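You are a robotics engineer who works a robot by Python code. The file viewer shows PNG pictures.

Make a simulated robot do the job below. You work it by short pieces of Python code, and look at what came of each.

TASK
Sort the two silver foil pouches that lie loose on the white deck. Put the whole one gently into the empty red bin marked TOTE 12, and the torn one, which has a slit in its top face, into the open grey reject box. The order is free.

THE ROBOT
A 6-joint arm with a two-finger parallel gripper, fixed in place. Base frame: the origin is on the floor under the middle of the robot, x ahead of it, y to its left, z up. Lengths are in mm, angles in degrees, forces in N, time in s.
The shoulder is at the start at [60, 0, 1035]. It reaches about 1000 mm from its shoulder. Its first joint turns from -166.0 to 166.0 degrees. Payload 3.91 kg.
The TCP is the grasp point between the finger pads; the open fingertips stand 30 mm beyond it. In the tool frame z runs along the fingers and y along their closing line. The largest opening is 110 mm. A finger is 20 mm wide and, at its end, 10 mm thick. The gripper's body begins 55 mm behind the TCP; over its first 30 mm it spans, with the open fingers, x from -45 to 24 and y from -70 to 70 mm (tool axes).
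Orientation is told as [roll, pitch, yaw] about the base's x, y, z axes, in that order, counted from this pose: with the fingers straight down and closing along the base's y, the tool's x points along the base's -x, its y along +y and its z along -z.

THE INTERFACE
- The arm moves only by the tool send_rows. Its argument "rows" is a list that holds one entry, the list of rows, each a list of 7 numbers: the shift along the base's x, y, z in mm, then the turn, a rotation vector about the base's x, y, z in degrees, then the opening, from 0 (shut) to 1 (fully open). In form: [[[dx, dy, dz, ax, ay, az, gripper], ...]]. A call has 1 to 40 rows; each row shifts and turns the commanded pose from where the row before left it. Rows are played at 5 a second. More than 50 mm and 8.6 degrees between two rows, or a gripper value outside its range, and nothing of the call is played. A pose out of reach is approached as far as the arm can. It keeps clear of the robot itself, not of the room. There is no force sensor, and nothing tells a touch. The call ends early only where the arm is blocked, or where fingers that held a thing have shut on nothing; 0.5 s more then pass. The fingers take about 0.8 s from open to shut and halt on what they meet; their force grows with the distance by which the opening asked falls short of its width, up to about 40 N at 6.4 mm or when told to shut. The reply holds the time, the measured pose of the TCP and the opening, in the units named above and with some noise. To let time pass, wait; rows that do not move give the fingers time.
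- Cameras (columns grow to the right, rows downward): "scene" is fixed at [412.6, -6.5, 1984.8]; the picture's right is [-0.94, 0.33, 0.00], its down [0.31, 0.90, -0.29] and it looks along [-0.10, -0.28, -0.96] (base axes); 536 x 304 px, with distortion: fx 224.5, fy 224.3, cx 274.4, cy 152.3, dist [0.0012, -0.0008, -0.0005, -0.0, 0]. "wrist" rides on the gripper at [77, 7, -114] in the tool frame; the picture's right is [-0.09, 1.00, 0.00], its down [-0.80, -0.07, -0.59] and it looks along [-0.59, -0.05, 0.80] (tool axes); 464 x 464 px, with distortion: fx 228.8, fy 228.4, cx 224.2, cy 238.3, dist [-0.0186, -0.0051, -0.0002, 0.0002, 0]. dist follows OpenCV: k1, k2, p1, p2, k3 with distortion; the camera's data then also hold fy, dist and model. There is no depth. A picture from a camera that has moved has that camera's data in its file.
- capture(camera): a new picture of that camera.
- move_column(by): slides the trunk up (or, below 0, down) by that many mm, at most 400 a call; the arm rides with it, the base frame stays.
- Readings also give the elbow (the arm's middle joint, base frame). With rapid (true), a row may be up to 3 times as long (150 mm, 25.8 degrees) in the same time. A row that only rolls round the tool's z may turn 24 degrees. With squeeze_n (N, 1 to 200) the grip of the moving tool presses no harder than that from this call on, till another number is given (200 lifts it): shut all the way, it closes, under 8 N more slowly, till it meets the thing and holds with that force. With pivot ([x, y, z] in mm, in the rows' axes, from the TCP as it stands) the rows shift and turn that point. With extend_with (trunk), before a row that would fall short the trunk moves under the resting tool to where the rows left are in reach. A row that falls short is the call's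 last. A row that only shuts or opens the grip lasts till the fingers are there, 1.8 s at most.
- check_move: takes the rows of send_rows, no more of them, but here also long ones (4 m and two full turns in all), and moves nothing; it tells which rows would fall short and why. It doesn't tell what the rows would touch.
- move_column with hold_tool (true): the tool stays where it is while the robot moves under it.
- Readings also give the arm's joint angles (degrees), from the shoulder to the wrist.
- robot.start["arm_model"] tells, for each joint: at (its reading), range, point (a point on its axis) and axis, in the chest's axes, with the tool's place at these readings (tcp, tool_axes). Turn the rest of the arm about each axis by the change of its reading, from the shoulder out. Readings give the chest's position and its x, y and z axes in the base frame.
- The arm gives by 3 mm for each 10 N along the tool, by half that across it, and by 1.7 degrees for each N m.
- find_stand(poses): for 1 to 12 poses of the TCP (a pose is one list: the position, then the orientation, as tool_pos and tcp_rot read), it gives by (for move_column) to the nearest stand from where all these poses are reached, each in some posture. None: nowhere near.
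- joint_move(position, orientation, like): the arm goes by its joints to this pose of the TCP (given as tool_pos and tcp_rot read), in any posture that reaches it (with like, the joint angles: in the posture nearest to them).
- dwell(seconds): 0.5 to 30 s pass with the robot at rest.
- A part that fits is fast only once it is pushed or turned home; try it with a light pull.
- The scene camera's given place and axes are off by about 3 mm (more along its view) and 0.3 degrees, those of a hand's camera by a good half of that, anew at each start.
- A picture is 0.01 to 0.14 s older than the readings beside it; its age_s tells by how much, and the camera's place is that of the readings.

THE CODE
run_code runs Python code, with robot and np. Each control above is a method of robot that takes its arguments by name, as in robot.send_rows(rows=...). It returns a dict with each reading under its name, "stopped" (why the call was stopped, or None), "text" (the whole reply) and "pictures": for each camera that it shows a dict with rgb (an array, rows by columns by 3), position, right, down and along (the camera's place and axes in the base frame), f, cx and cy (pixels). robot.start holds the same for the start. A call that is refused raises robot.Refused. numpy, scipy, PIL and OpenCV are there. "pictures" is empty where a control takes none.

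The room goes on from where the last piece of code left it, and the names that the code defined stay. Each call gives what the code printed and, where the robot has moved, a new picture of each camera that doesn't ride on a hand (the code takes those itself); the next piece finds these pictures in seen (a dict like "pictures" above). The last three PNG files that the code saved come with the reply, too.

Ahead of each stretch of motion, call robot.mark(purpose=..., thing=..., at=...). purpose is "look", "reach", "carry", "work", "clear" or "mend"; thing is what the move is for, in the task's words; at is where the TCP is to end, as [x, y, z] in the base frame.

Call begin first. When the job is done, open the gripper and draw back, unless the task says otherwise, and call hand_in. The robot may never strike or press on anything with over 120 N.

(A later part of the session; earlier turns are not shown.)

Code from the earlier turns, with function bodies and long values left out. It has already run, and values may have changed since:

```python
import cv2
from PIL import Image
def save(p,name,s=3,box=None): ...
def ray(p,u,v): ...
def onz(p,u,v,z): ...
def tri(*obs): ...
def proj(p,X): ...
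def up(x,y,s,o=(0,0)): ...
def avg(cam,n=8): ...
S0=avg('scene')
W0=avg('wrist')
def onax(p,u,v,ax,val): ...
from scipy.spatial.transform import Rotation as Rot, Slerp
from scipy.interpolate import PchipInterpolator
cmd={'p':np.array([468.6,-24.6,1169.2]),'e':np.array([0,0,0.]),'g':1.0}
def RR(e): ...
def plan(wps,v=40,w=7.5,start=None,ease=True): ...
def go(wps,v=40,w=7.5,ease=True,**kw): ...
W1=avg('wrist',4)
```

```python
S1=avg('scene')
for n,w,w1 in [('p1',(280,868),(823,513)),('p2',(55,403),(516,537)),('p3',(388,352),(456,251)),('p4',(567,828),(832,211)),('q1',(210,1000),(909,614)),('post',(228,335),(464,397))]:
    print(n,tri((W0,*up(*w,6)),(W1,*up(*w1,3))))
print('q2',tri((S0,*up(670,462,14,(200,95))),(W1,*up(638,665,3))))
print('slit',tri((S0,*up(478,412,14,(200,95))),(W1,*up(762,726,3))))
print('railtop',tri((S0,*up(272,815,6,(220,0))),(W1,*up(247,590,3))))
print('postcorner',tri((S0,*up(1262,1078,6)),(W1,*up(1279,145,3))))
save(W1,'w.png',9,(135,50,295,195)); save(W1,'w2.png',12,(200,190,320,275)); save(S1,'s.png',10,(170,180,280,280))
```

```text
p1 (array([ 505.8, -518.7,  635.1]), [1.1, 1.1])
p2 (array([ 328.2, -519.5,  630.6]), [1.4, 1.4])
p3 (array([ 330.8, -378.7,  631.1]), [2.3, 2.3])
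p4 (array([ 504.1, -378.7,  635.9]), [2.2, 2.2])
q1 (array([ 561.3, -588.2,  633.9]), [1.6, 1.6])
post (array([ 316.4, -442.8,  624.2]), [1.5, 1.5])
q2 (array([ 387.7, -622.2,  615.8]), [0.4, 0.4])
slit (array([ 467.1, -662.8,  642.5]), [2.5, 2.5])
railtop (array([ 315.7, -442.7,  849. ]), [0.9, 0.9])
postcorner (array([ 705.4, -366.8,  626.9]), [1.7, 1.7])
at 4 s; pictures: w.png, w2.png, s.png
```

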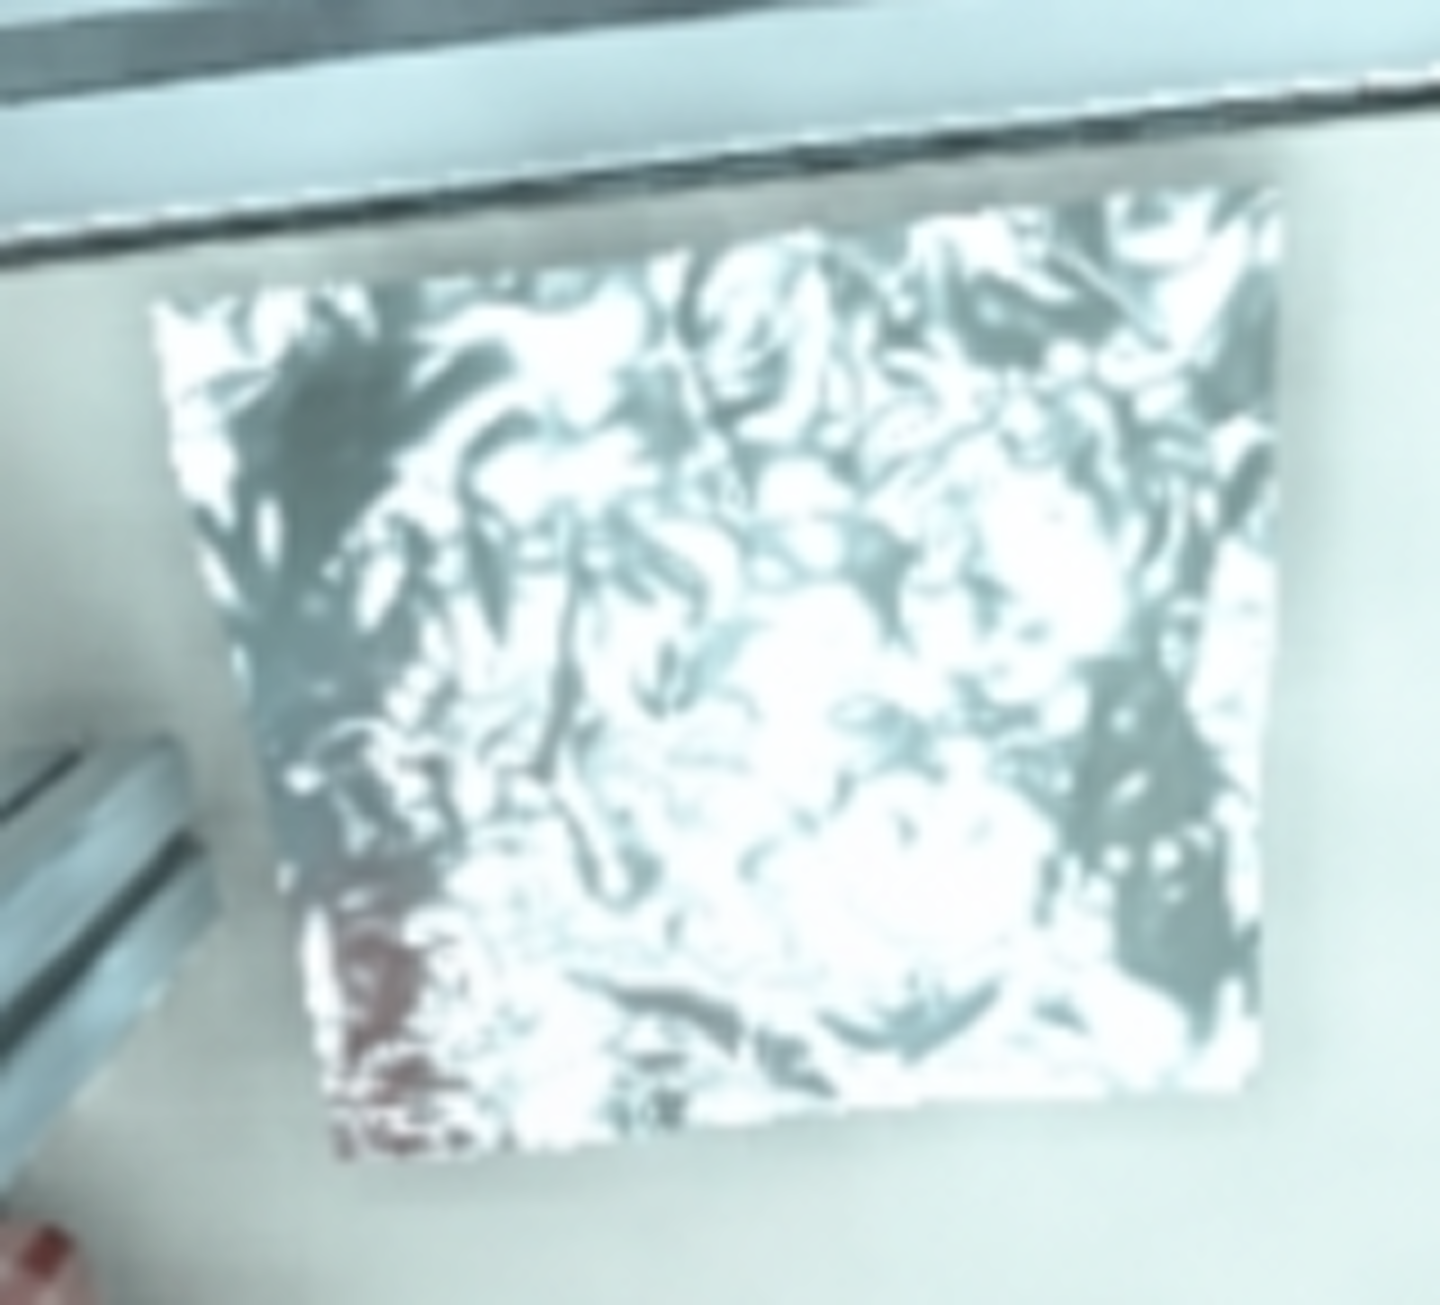

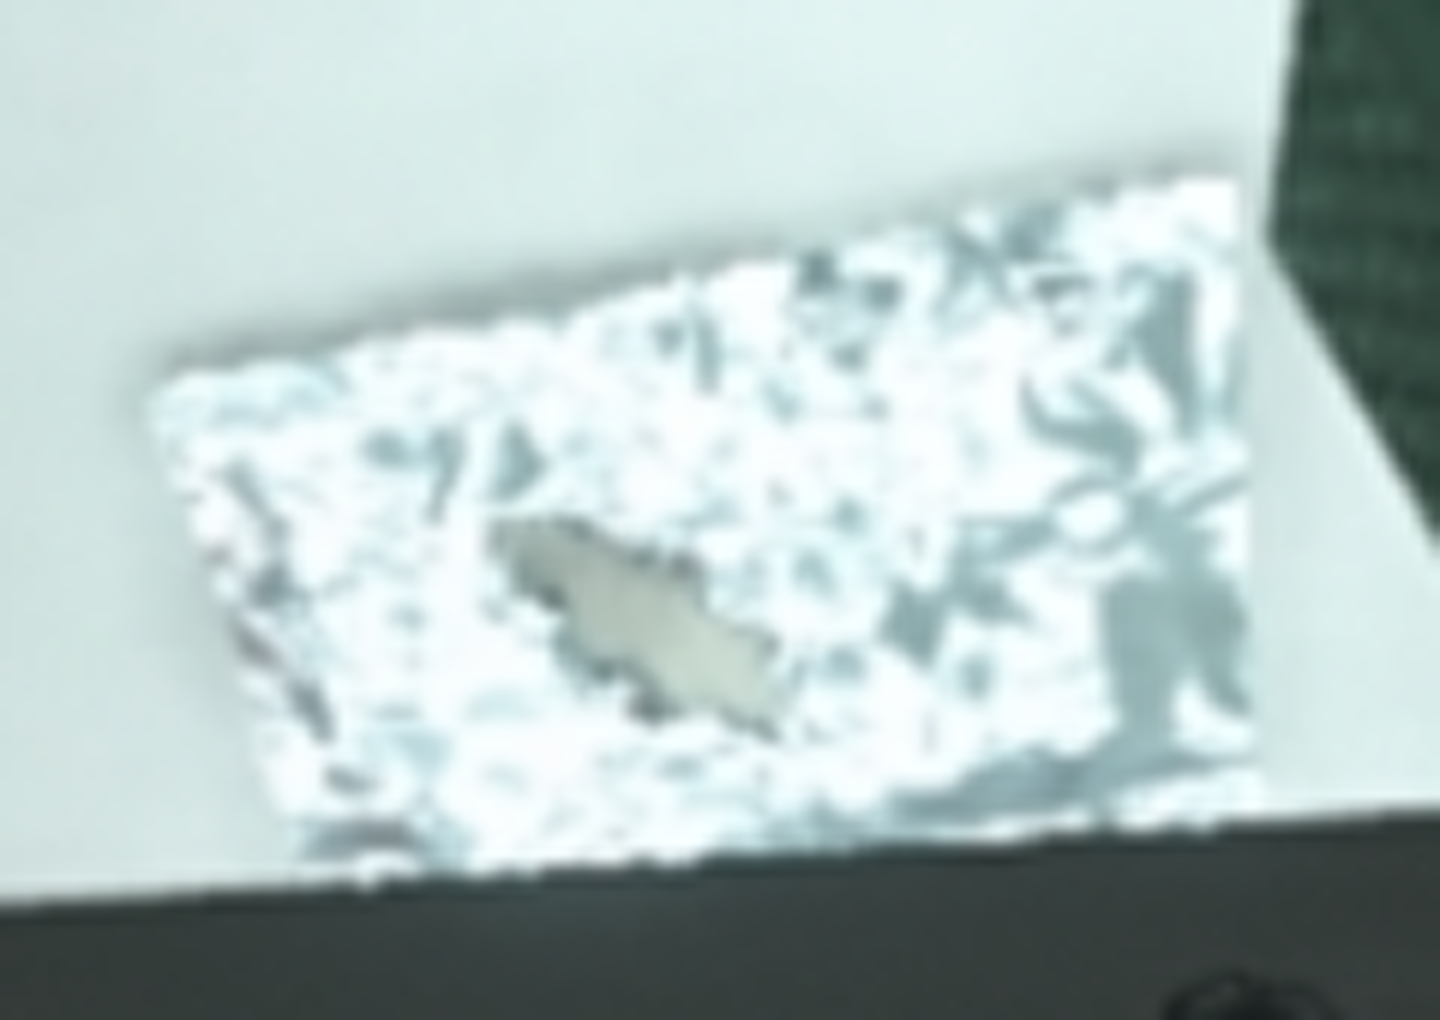

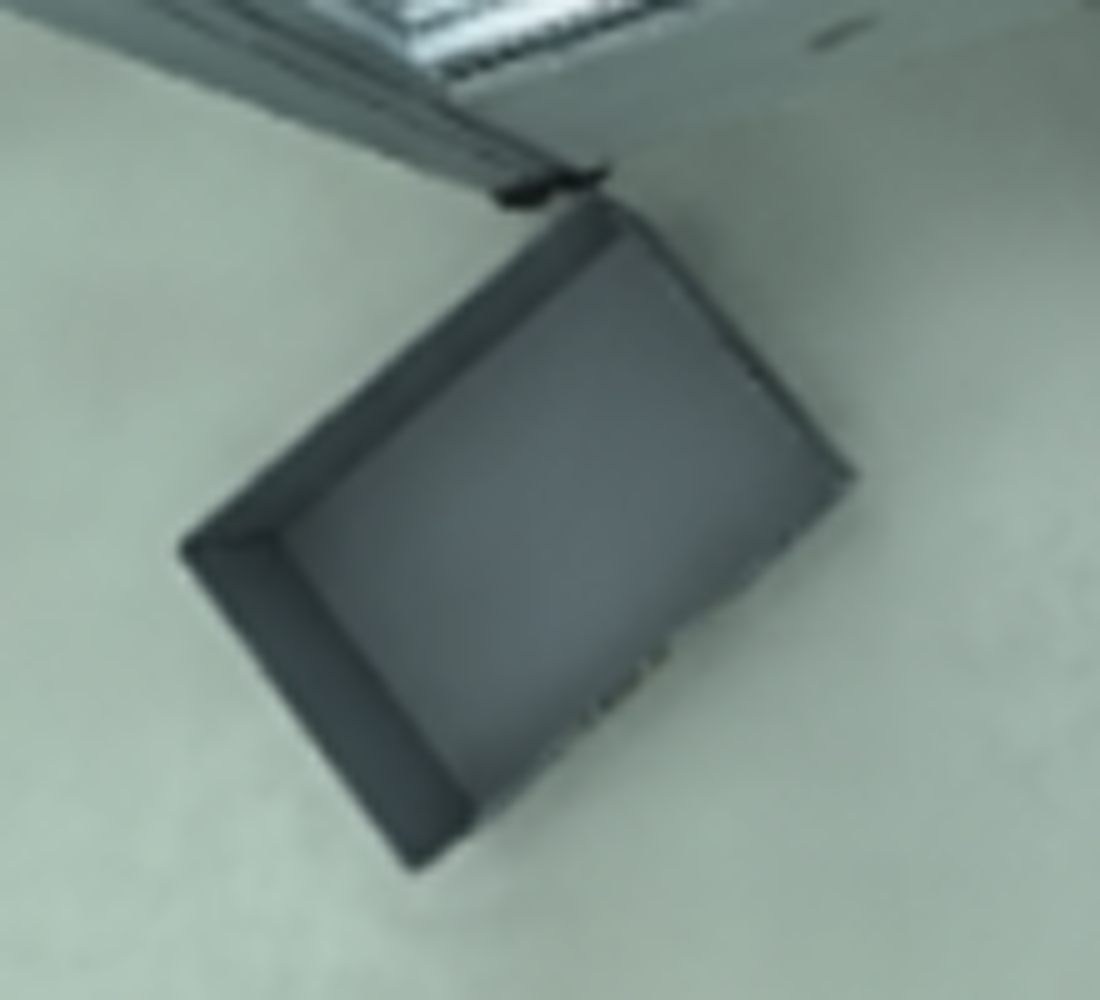

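```python
def ortho(p,z,x0,x1,y0,y1,s=2):
    xs=np.arange(x0,x1,1/s); ys=np.arange(y1,y0,-1/s)
    X,Y=np.meshgrid(xs,ys); uv=proj(p,np.stack([X.ravel(),Y.ravel(),np.full(X.size,z)],1)).reshape(*X.shape,2).astype(np.float32)
    return cv2.remap(p['rgb'],uv[...,0],uv[...,1],cv2.INTER_CUBIC)
ims=[ortho(p,625,540,640,-400,-270,4) for p in (S0,W0,W1)]
im=np.hstack(ims).copy()
for y in range(-400,-270,10):
    cv2.putText(im,str(y),(0,int((-270-y)*4)+4),0,.4,(255,0,0),1); 
    for x in (40,395,795,1190): cv2.line(im,(x,int((-270-y)*4)),(x+10,int((-270-y)*4)),(255,0,0),1)
Image.fromarray(im).save('o.png')
pr=np.array([i.astype(float).mean((1,2)) for i in ims]).T
for k in range(80,440,6): print(-270-k/4,pr[k].round())
# gripper body in the tool frame
Rt=RR([0,-.1,-90.3]).as_matrix()@np.diag([-1,1,-1]); T=np.array([429.5,-451.8,900.4])
for w in [(180,815),(1205,760),(92,945),(1298,895),(110,985),(1255,920),(0,1120),(1391,1060)]:
    o,d=ray(W1,*up(*w,3)); o=Rt.T@(o-T); d=Rt.T@d; print(w,(o+d*(24-o[0])/d[0]).round())
save(W1,'w.png',8,(0,170,180,380))
```

```text
-290.0 [111. 143.   0.]
-291.5 [114. 144.   0.]
-293.0 [118. 143.   0.]
-294.5 [122. 138.   0.]
-296.0 [125. 122.   0.]
-297.5 [127.  92.   0.]
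-299.0 [128.  60.   0.]
-300.5 [125.  43.   0.]
-302.0 [120.  49.   0.]
-303.5 [111.  72.   0.]
-305.0 [100.  98.   0.]
-306.5 [ 88. 114.   0.]
-308.0 [ 78. 117.   0.]
-309.5 [ 72. 111.   0.]
-311.0 [72. 99. 13.]
-312.5 [77. 89. 34.]
-314.0 [87. 90. 63.]
-315.5 [101. 100. 143.]
-317.0 [116. 110. 168.]
-318.5 [134. 121. 164.]
-320.0 [154. 141. 155.]
-321.5 [173. 174. 147.]
-323.0 [193. 211. 144.]
-324.5 [209. 236. 142.]
-326.0 [223. 245. 178.]
-327.5 [232. 246. 240.]
-329.0 [237. 245. 243.]
-330.5 [239. 244. 242.]
-332.0 [238. 243. 241.]
-333.5 [236. 243. 241.]
-335.0 [231. 242. 241.]
-336.5 [222. 240. 240.]
-338.0 [211. 234. 239.]
-339.5 [199. 222. 240.]
-341.0 [186. 208. 236.]
-342.5 [177. 191. 164.]
-344.0 [174. 172. 151.]
-345.5 [177. 156. 153.]
-347.0 [186. 156. 152.]
-348.5 [198. 178. 152.]
-350.0 [212. 209. 132.]
-351.5 [223. 231. 198.]
-353.0 [232. 238. 233.]
-354.5 [237. 238. 228.]
-356.0 [240. 237. 227.]
-357.5 [239. 237. 225.]
-359.0 [235. 238. 223.]
-360.5 [226. 238. 220.]
-362.0 [211. 234. 215.]
-363.5 [192. 214. 208.]
-365.0 [171. 173. 202.]
-366.5 [152. 124. 214.]
-368.0 [140.  88. 156.]
-369.5 [139.  82.  50.]
-371.0 [148. 101. 102.]
-372.5 [165. 134. 217.]
-374.0 [184. 174. 245.]
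-375.5 [202. 213. 243.]
-377.0 [214. 239. 242.]
-378.5 [222. 250. 242.]
(180, 815) [ 24. -59. -54.]
(1205, 760) [ 24.  62. -56.]
(92, 945) [ 24. -57. -73.]
(1298, 895) [ 24.  60. -74.]
(110, 985) [ 24. -52. -78.]
(1255, 920) [ 24.  54. -77.]
(0, 1120) [ 24. -54. -90.]
(1391, 1060) [ 24.  56. -90.]
at 4 s; pictures: o.png, w.png
```

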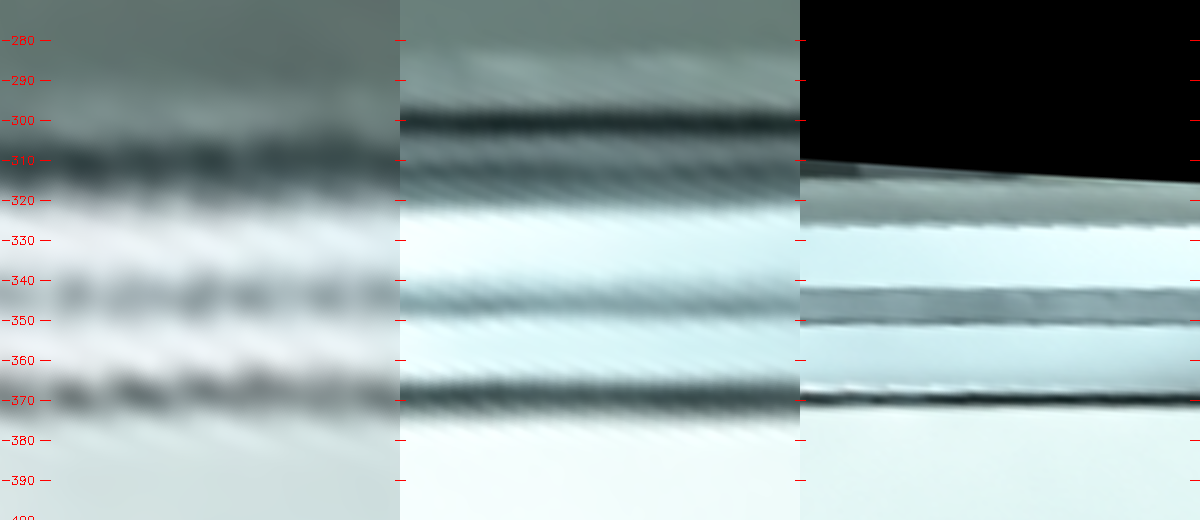

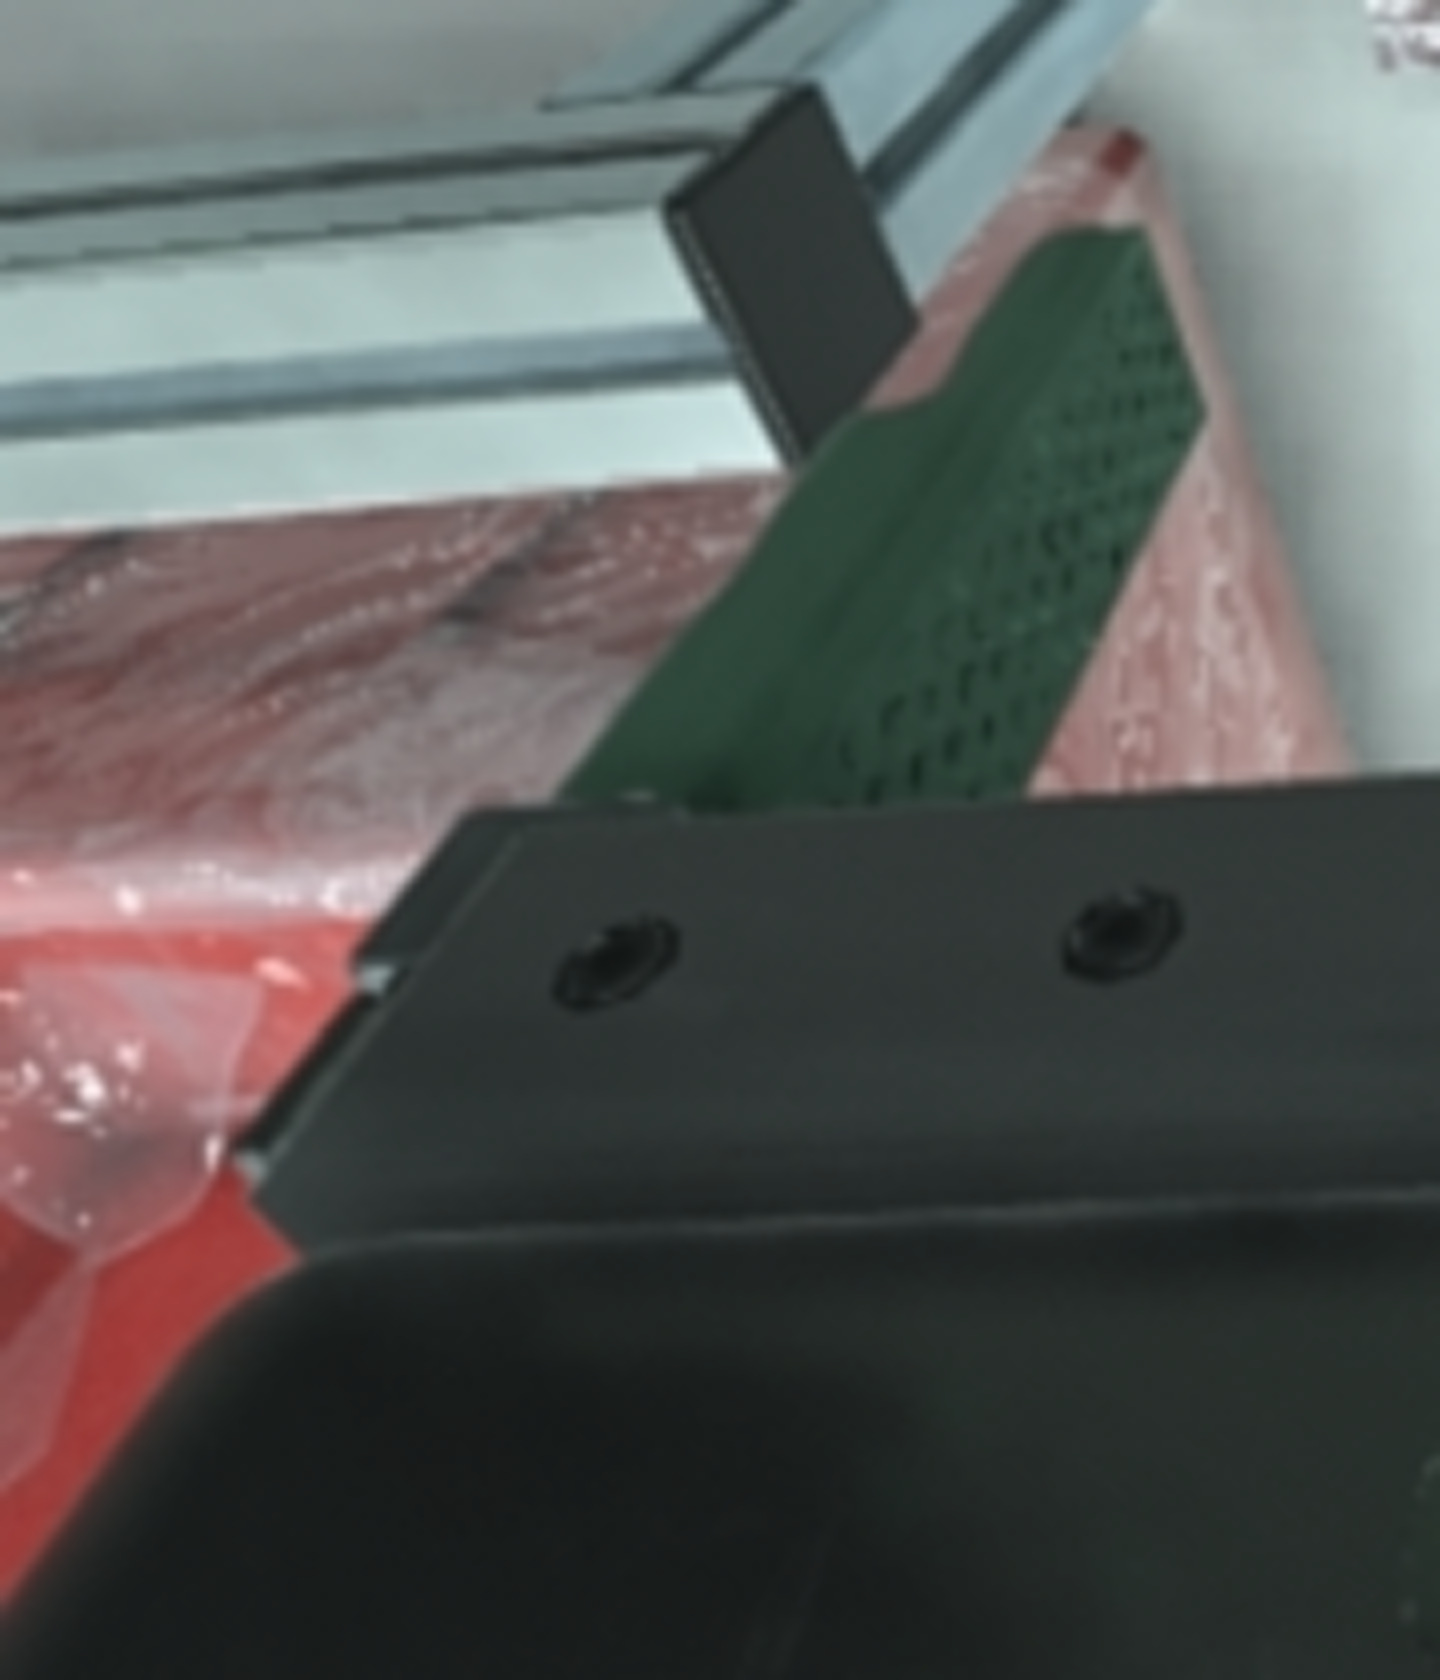

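```python
def linex(a,b):
    (o1,d1),(o2,d2)=ray(*a),ray(*b)
    t=np.linalg.solve(np.array([d1[1:],-d2[1:]]).T,(o2-o1)[1:]); return (o1+t[0]*d1).round(1)
print('rim',linex((W1,*up(100,900,8,(0,170))),(S0,*up(400,688,6,(220,0)))))
print('tote foot',onz(W1,*up(1145,135,8,(0,170)),625))
robot.mark(purpose='reach',thing='the whole pouch',at=[417,-545,660])
r=go([([419,-535,780],None,1),([417,-545,700],None,1)],v=40)
W2=avg('wrist',4); save(W2,'w.png',3)
```

```text
rim [ 223.5 -512.6  871.1]
tote foot [ 271.88668485 -530.53230378  625.        ]
8 rows; stopped None t 6.2 [416.4, -545.2, 701.0] [-0.1, 0.0, -90.3] 109.7 [50.9, 76.9, 0.0, 54.2, -0.2, 48.9, 39.4] [315.9, -319.2, 1177.9] [2.0, -2.6, 1035.2]
at 7 s; pictures: scene, w.png
```

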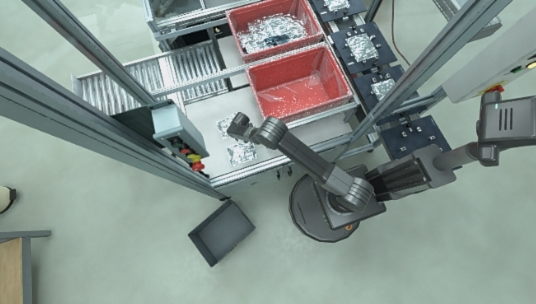

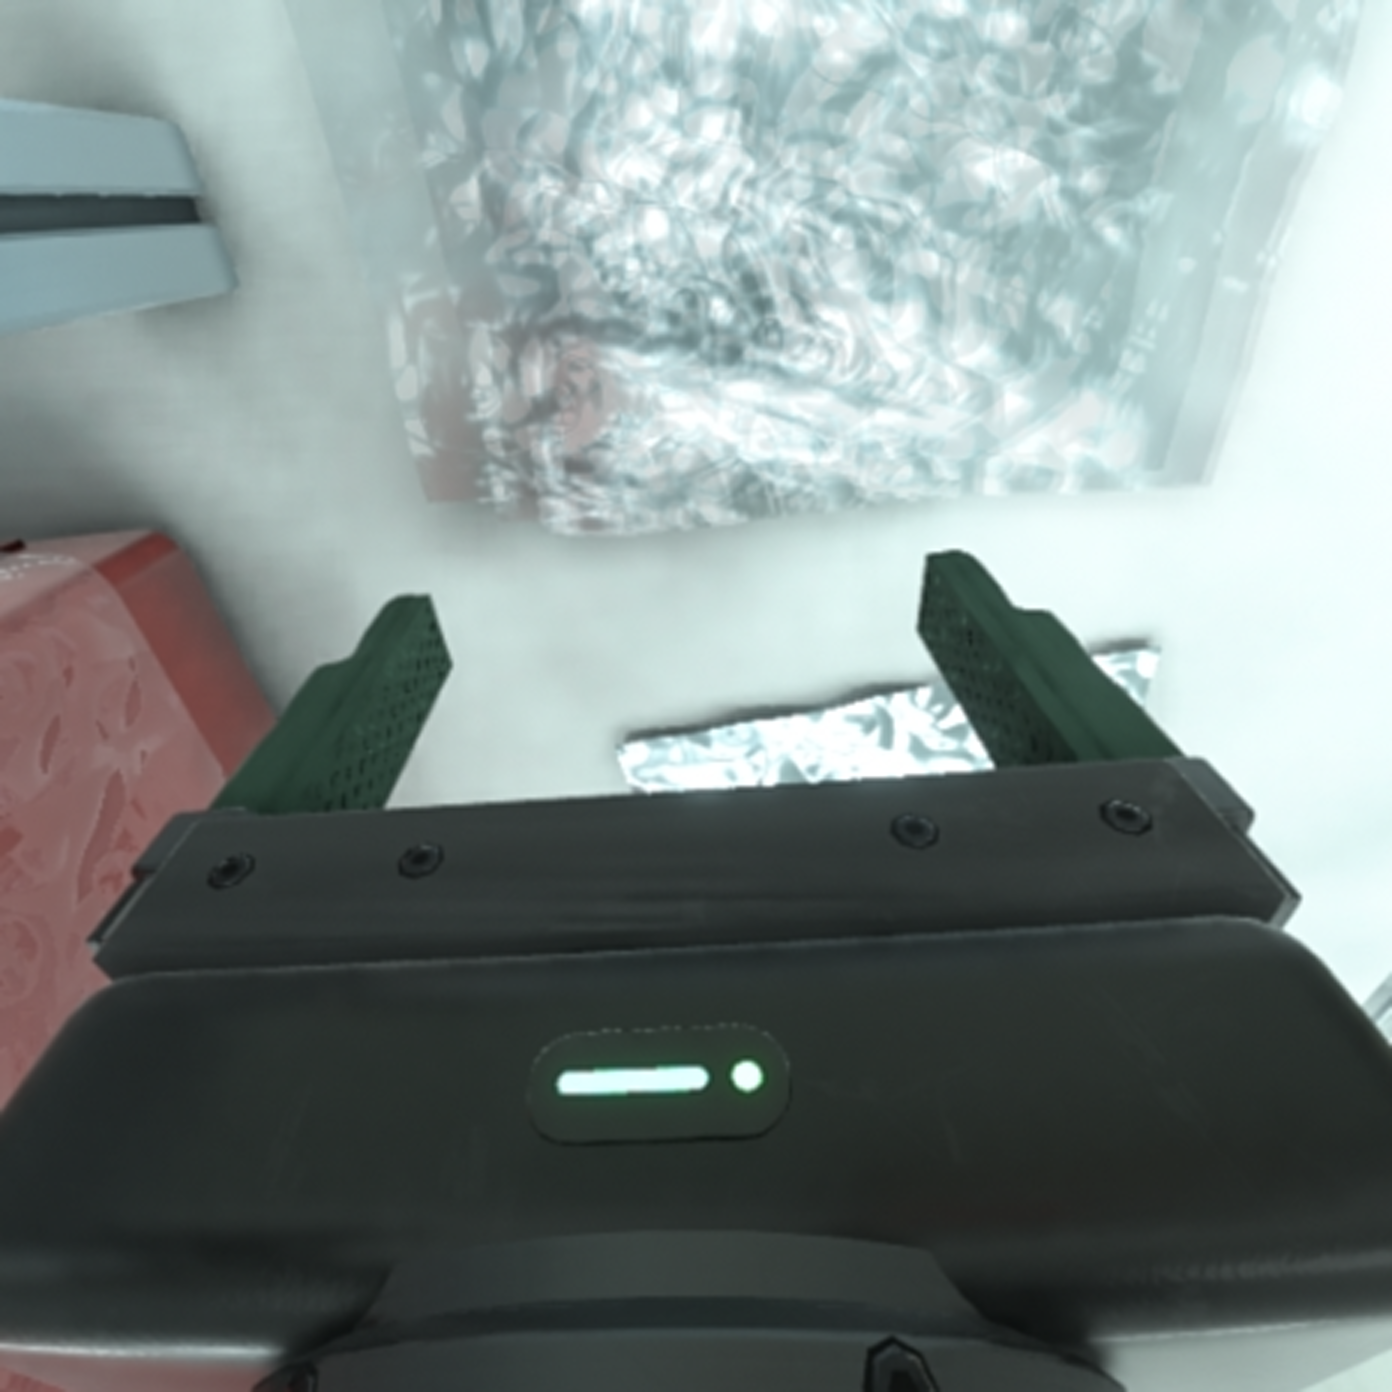

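```python
r=robot.capture(camera='wrist'); print(r['text']); Wa=r['pictures']['wrist']
r=robot.capture(camera='wrist'); print(r['t']); Wb=r['pictures']['wrist']
print(np.abs(Wa['rgb'].astype(float)-Wb['rgb'])[:170,150:400].mean())
W2=avg('wrist',4); S2=avg('scene')
save(W2,'w.png',3); save(np.hstack([S0['rgb'][95:185,200:290],seen['scene']['rgb'][95:185,200:290],S2['rgb'][95:185,200:290]]),'s.png',7)
```

```text
taken
Traceback (most recent call last):
  File "code9", line 2, in <module>
    r=robot.capture(camera='wrist'); print(r['t']); Wb=r['pictures']['wrist']
                                           ~^^^^^
KeyError: 't'
at 7 s; pictures: none, as the robot has not moved
```

```python
Wb=r['pictures']['wrist']
print(np.abs(Wa['rgb'].astype(float)-Wb['rgb'])[:170,150:400].mean())
W2g=W2
W2=avg('wrist',4); S2=avg('scene')
save(W2,'w.png',3); save(np.hstack([S0['rgb'][95:185,200:290],seen['scene']['rgb'][95:185,200:290],S2['rgb'][95:185,200:290]]),'s.png',7)
```

```text
8.382133333333334
at 7 s; pictures: w.png, s.png
```

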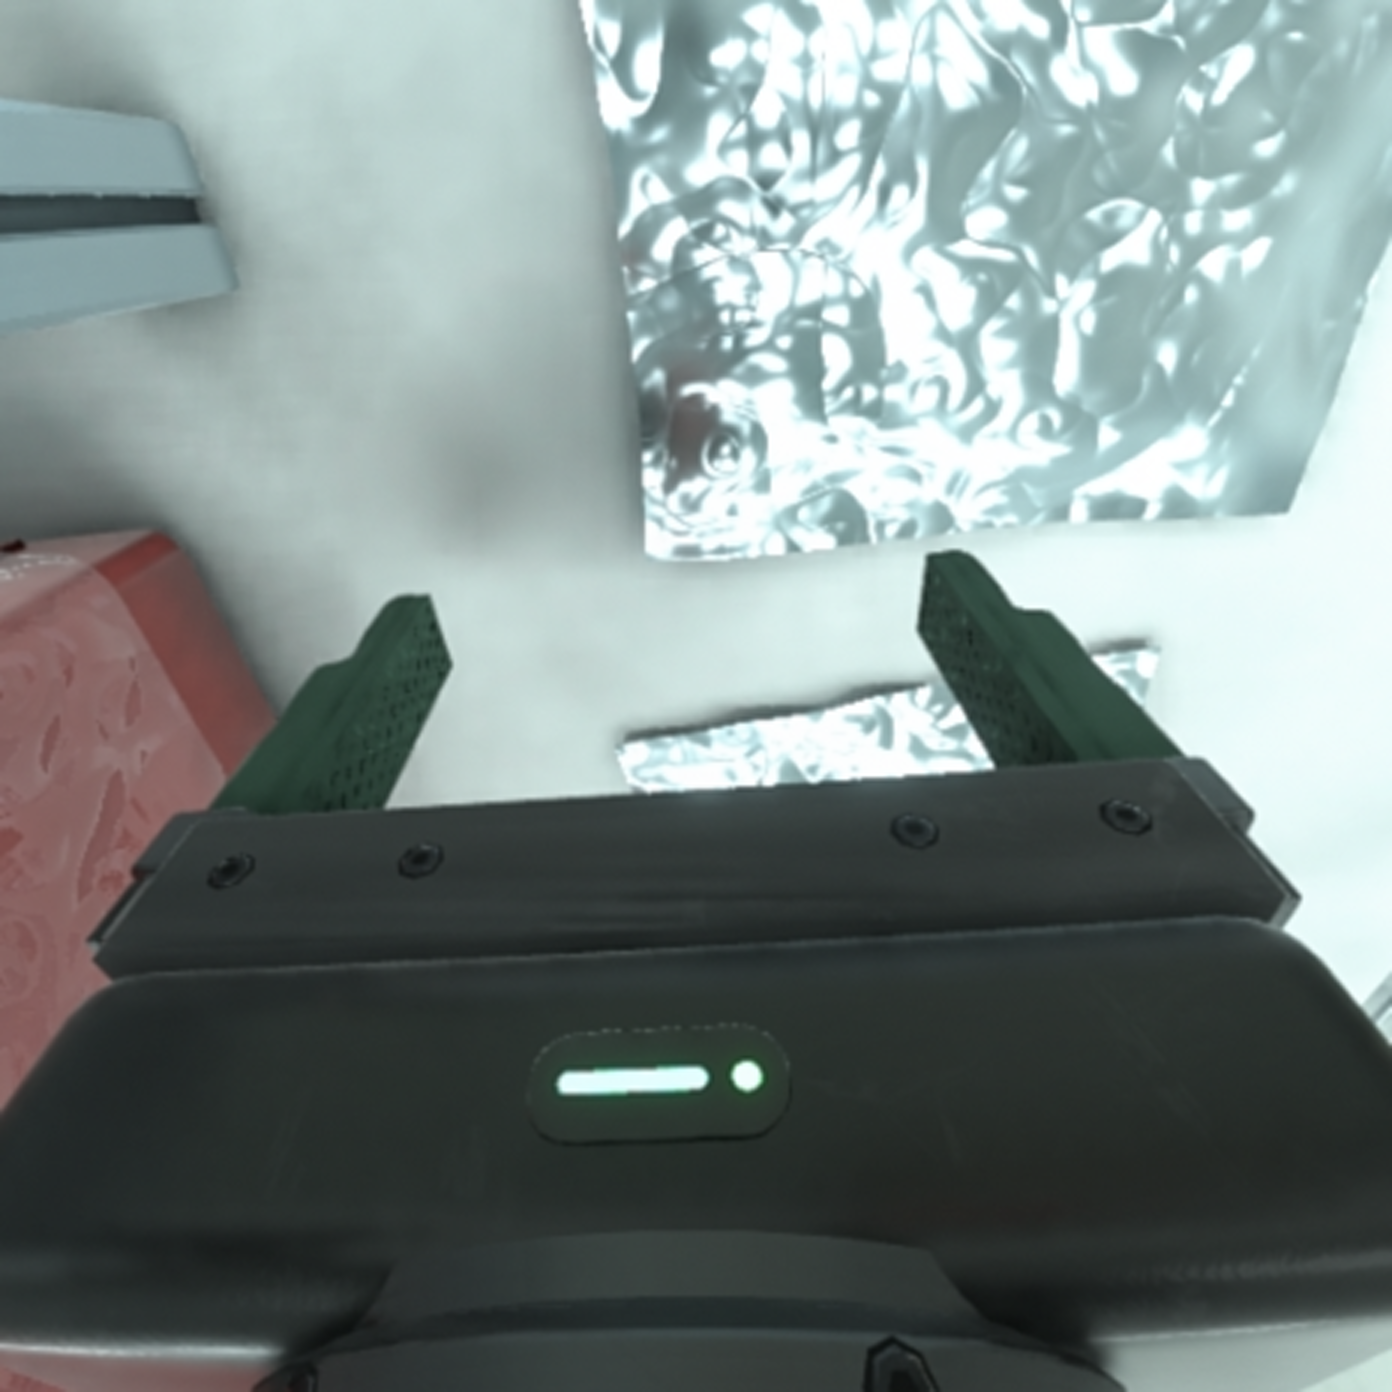

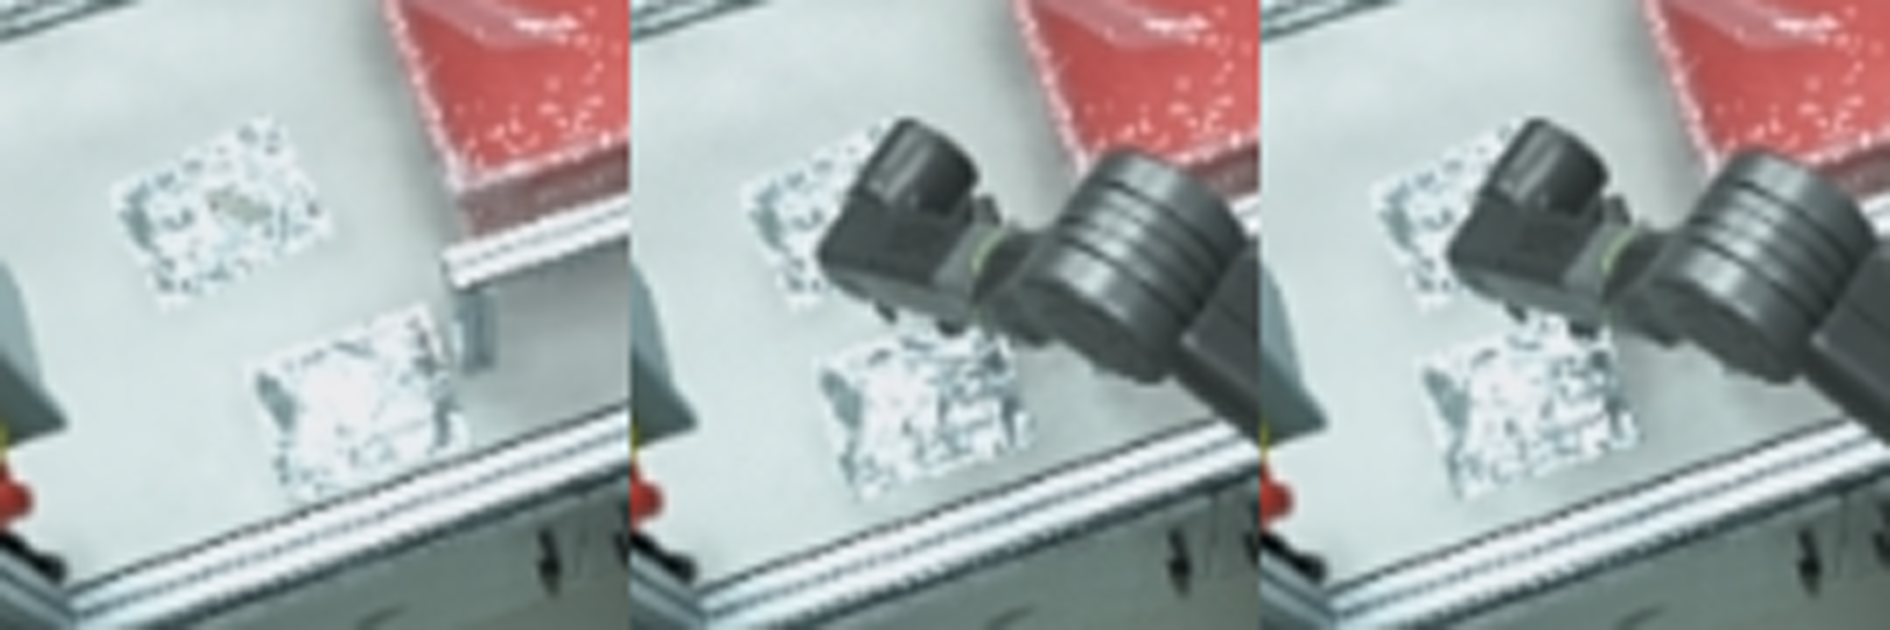

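```python
W2b=avg('wrist',4); print('change',np.abs(W2b['rgb'].astype(float)-W2['rgb'])[:170,220:400].mean()); W2=W2b
S2=avg('scene')
print('post near',tri((W1,*up(178,738,9,(135,50))),(W2,*up(177,122,3)),(W0,*up(228,335,6))), tri((W1,*up(178,738,9,(135,50))),(W2,*up(177,122,3))))
print('post far',tri((W1,*up(220,910,9,(135,50))),(W2,*up(239,289,3))))
print('post slot',tri((W1,*up(198,845,9,(135,50))),(W2,*up(199,210,3))))
print('q1',tri((W1,*up(1236,178,12,(200,190))),(W2,*up(1161,648,3))),tri((W0,*up(210,1000,6)),(W2,*up(1161,648,3))))
print('q2',tri((W1,*up(138,395,12,(200,190))),(W2,*up(615,747,3))))
for z in (630,635): print([onz(W2,*up(*w,3),z).round(1).tolist() for w in [(646,557),(1289,512),(579,0),(950,536)]])
print([onz(S2,*up(w[0]-1260,w[1],7,(200,95)),633).round(1).tolist() for w in [(1405,358),(1462,503),(1645,437)]])
Rt=RR([-.1,0,-90.3]).as_matrix()@np.diag([-1,1,-1]); T=np.array([416.4,-545.2,701.0])
print('tips',[((proj(W2,T+Rt@np.array(c))[0]+.5)*3-.5).round().tolist() for c in [(10,-55,30),(-10,-55,30),(10,55,30),(-10,55,30)]])
Image.fromarray(np.hstack([ortho(W2,633,280,640,-700,-320,2),ortho(S2,633,280,640,-700,-320,2)])).save('o.png')
save(W2,'w.png',7,(190,160,440,275))
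```

```text
change 0.7850108932461873
post near (array([ 317.2, -441.4,  625.7]), [1.2, 1.1, 2.2]) (array([ 318.8, -441. ,  626.8]), [0.0, 0.0])
post far (array([ 316.6, -472.3,  622.2]), [0.7, 0.7])
post slot (array([ 319.9, -457.3,  633.6]), [0.3, 0.3])
q1 (array([ 561.6, -587.9,  637. ]), [0.7, 0.7]) (array([ 559.5, -586. ,  638. ]), [1.8, 1.8])
q2 (array([ 388.9, -612.3,  636.5]), [1.2, 1.2])
[[407.8, -548.5, 630.0], [589.4, -550.6, 630.0], [408.1, -432.4, 630.0], [494.4, -549.9, 630.0]]
[[408.2, -546.4, 635.0], [585.0, -548.4, 635.0], [408.5, -433.3, 635.0], [492.5, -547.7, 635.0]]
[[587.3, -551.1, 633.0], [575.2, -403.8, 633.0], [404.2, -408.6, 633.0]]
tips [[436.0, 592.0], [459.0, 664.0], [914.0, 554.0], [904.0, 631.0]]
at 7 s; pictures: o.png, w.png
```

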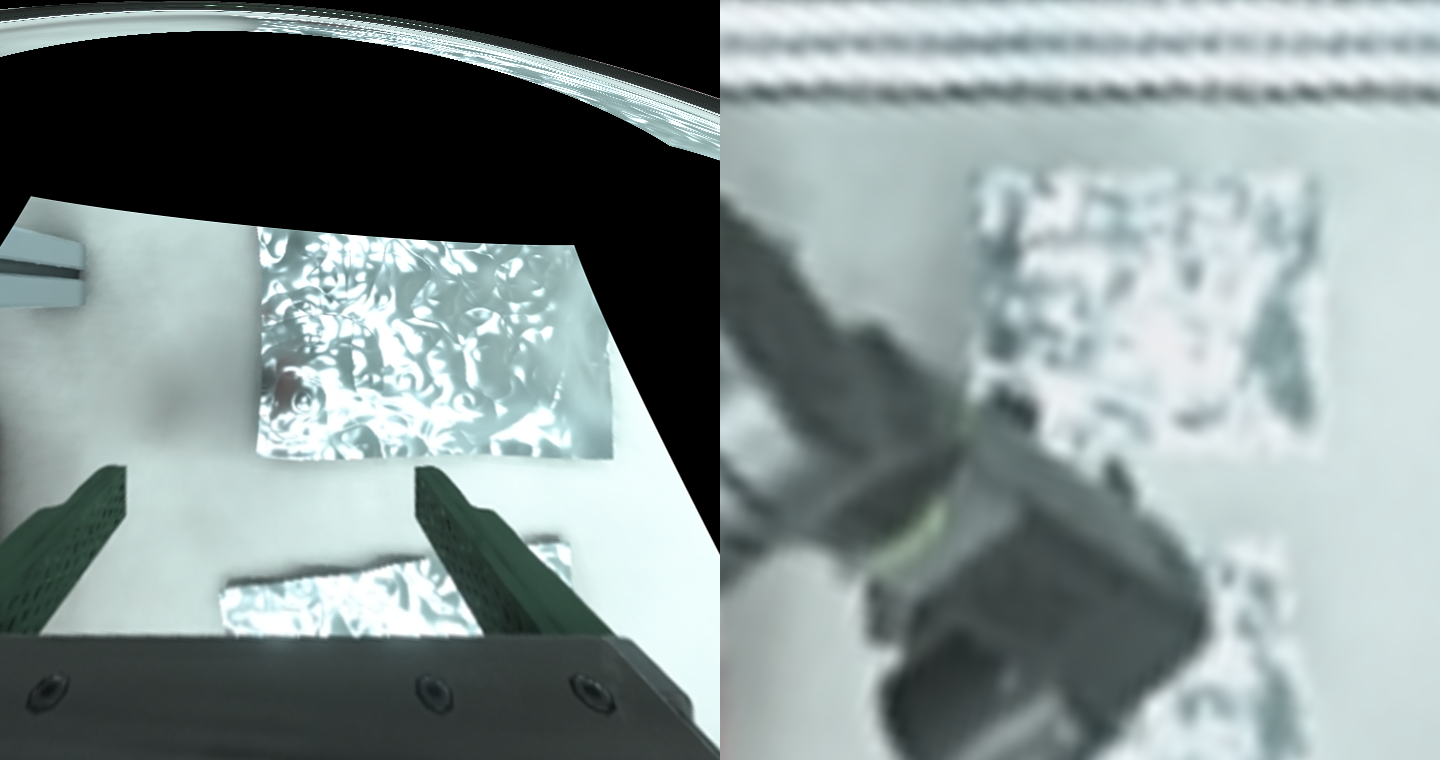

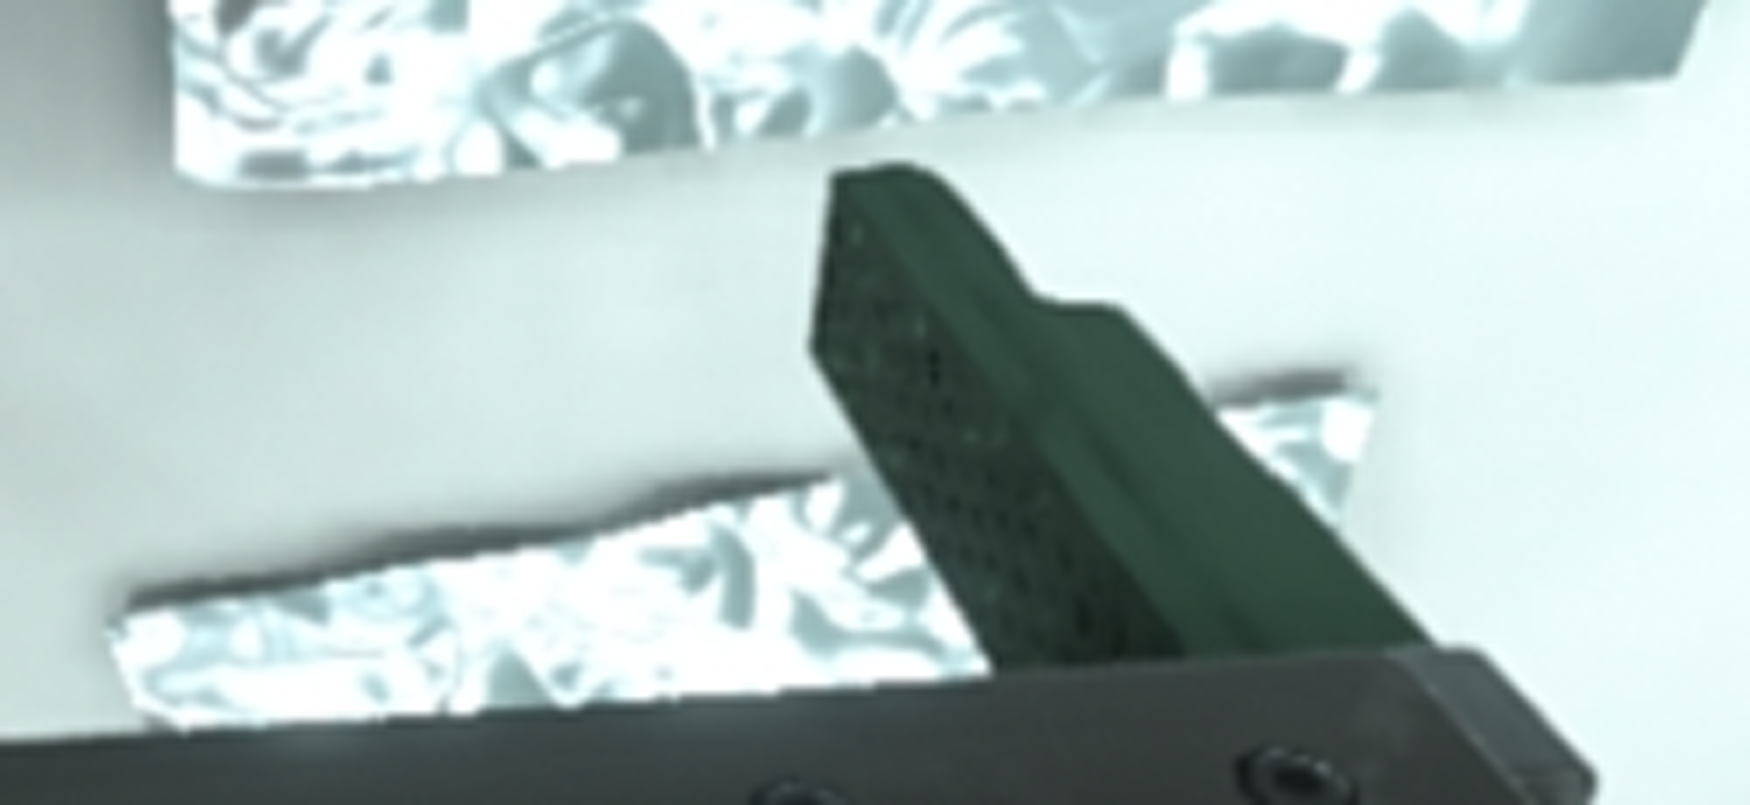

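```python
robot.mark(purpose='reach',thing='the whole pouch',at=[496,-568,658])
r=go([([488,-567,692],None,.82),([496,-568,676],None,.82),([496,-568,658],None,.82)],v=18)
W3=avg('wrist',2); save(W3,'w.png',2)
```

```text
9 rows; stopped None t 8.7 [496.9, -567.2, 657.5] [0.0, 0.1, -90.3] 90.0 [47.2, 88.6, 0.0, 32.8, 0.0, 58.6, 43.0] [352.4, -315.5, 1096.8] [2.3, -2.7, 1035.2]
at 9 s; pictures: scene, w.png
```

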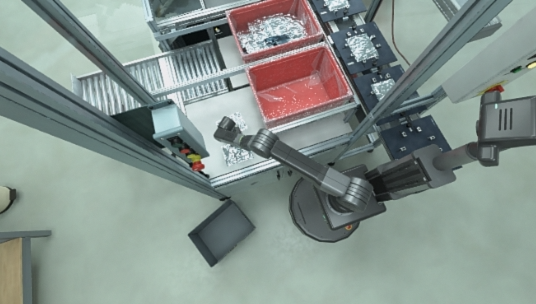

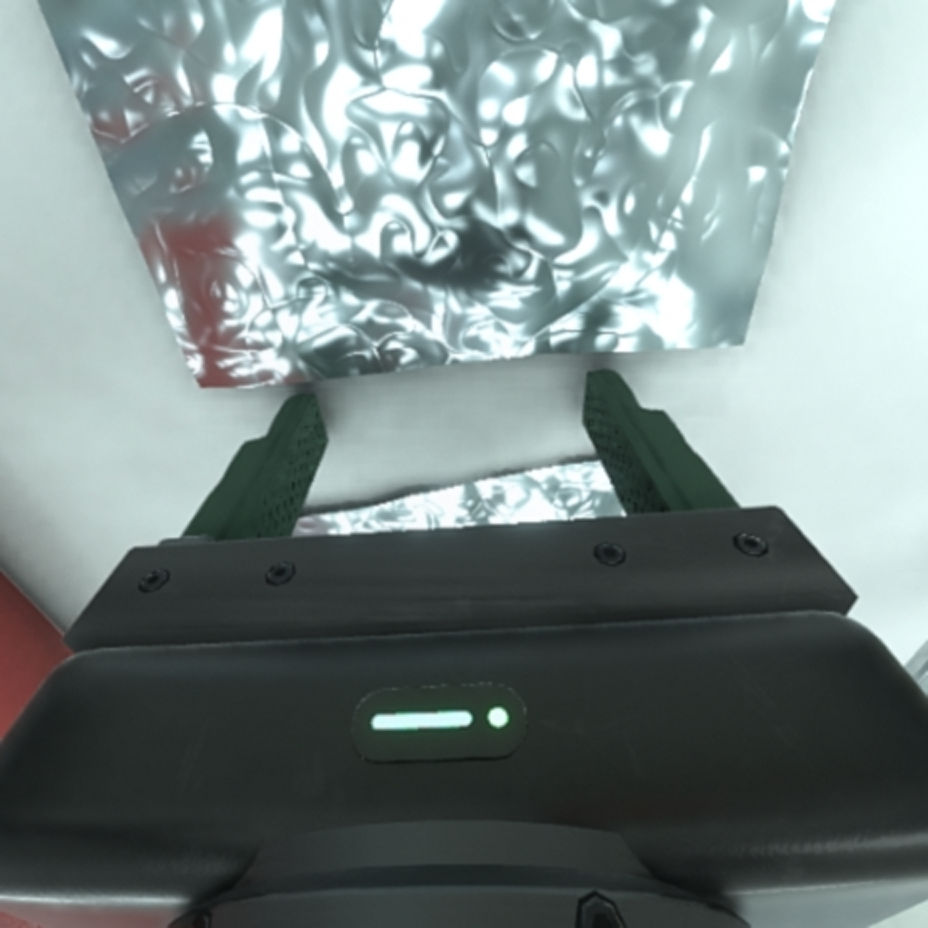

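```python
print(tri((W2,*up(646,557,3)),(W3,*up(199,386,2))),tri((W2,*up(1289,512,3)),(W3,*up(744,345,2))))
robot.mark(purpose='work',thing='the whole pouch',at=[496,-425,659])
r=go([([496,-425,659],None,None)],v=13)
W4=avg('wrist',2); save(W4,'w.png',2); S4=avg('scene',4)
Image.fromarray(np.hstack([ortho(W4,636,360,640,-500,-220,3),ortho(S4,636,360,640,-500,-220,3)])).save('o.png')
```

```text
(array([ 407.2, -551.7,  624.6]), [0.8, 0.8]) (array([ 600.9, -557.2,  617.4]), [0.9, 0.9])
14 rows; stopped None t 11.8 [494.8, -425.8, 659.3] [0.0, 0.0, -90.3] 90.0 [38.2, 77.9, 0.0, 62.1, 0.0, 39.9, 52.1] [379.5, -253.7, 1174.8] [0.5, -1.2, 1034.1]
at 12 s; pictures: scene, w.png, o.png
```

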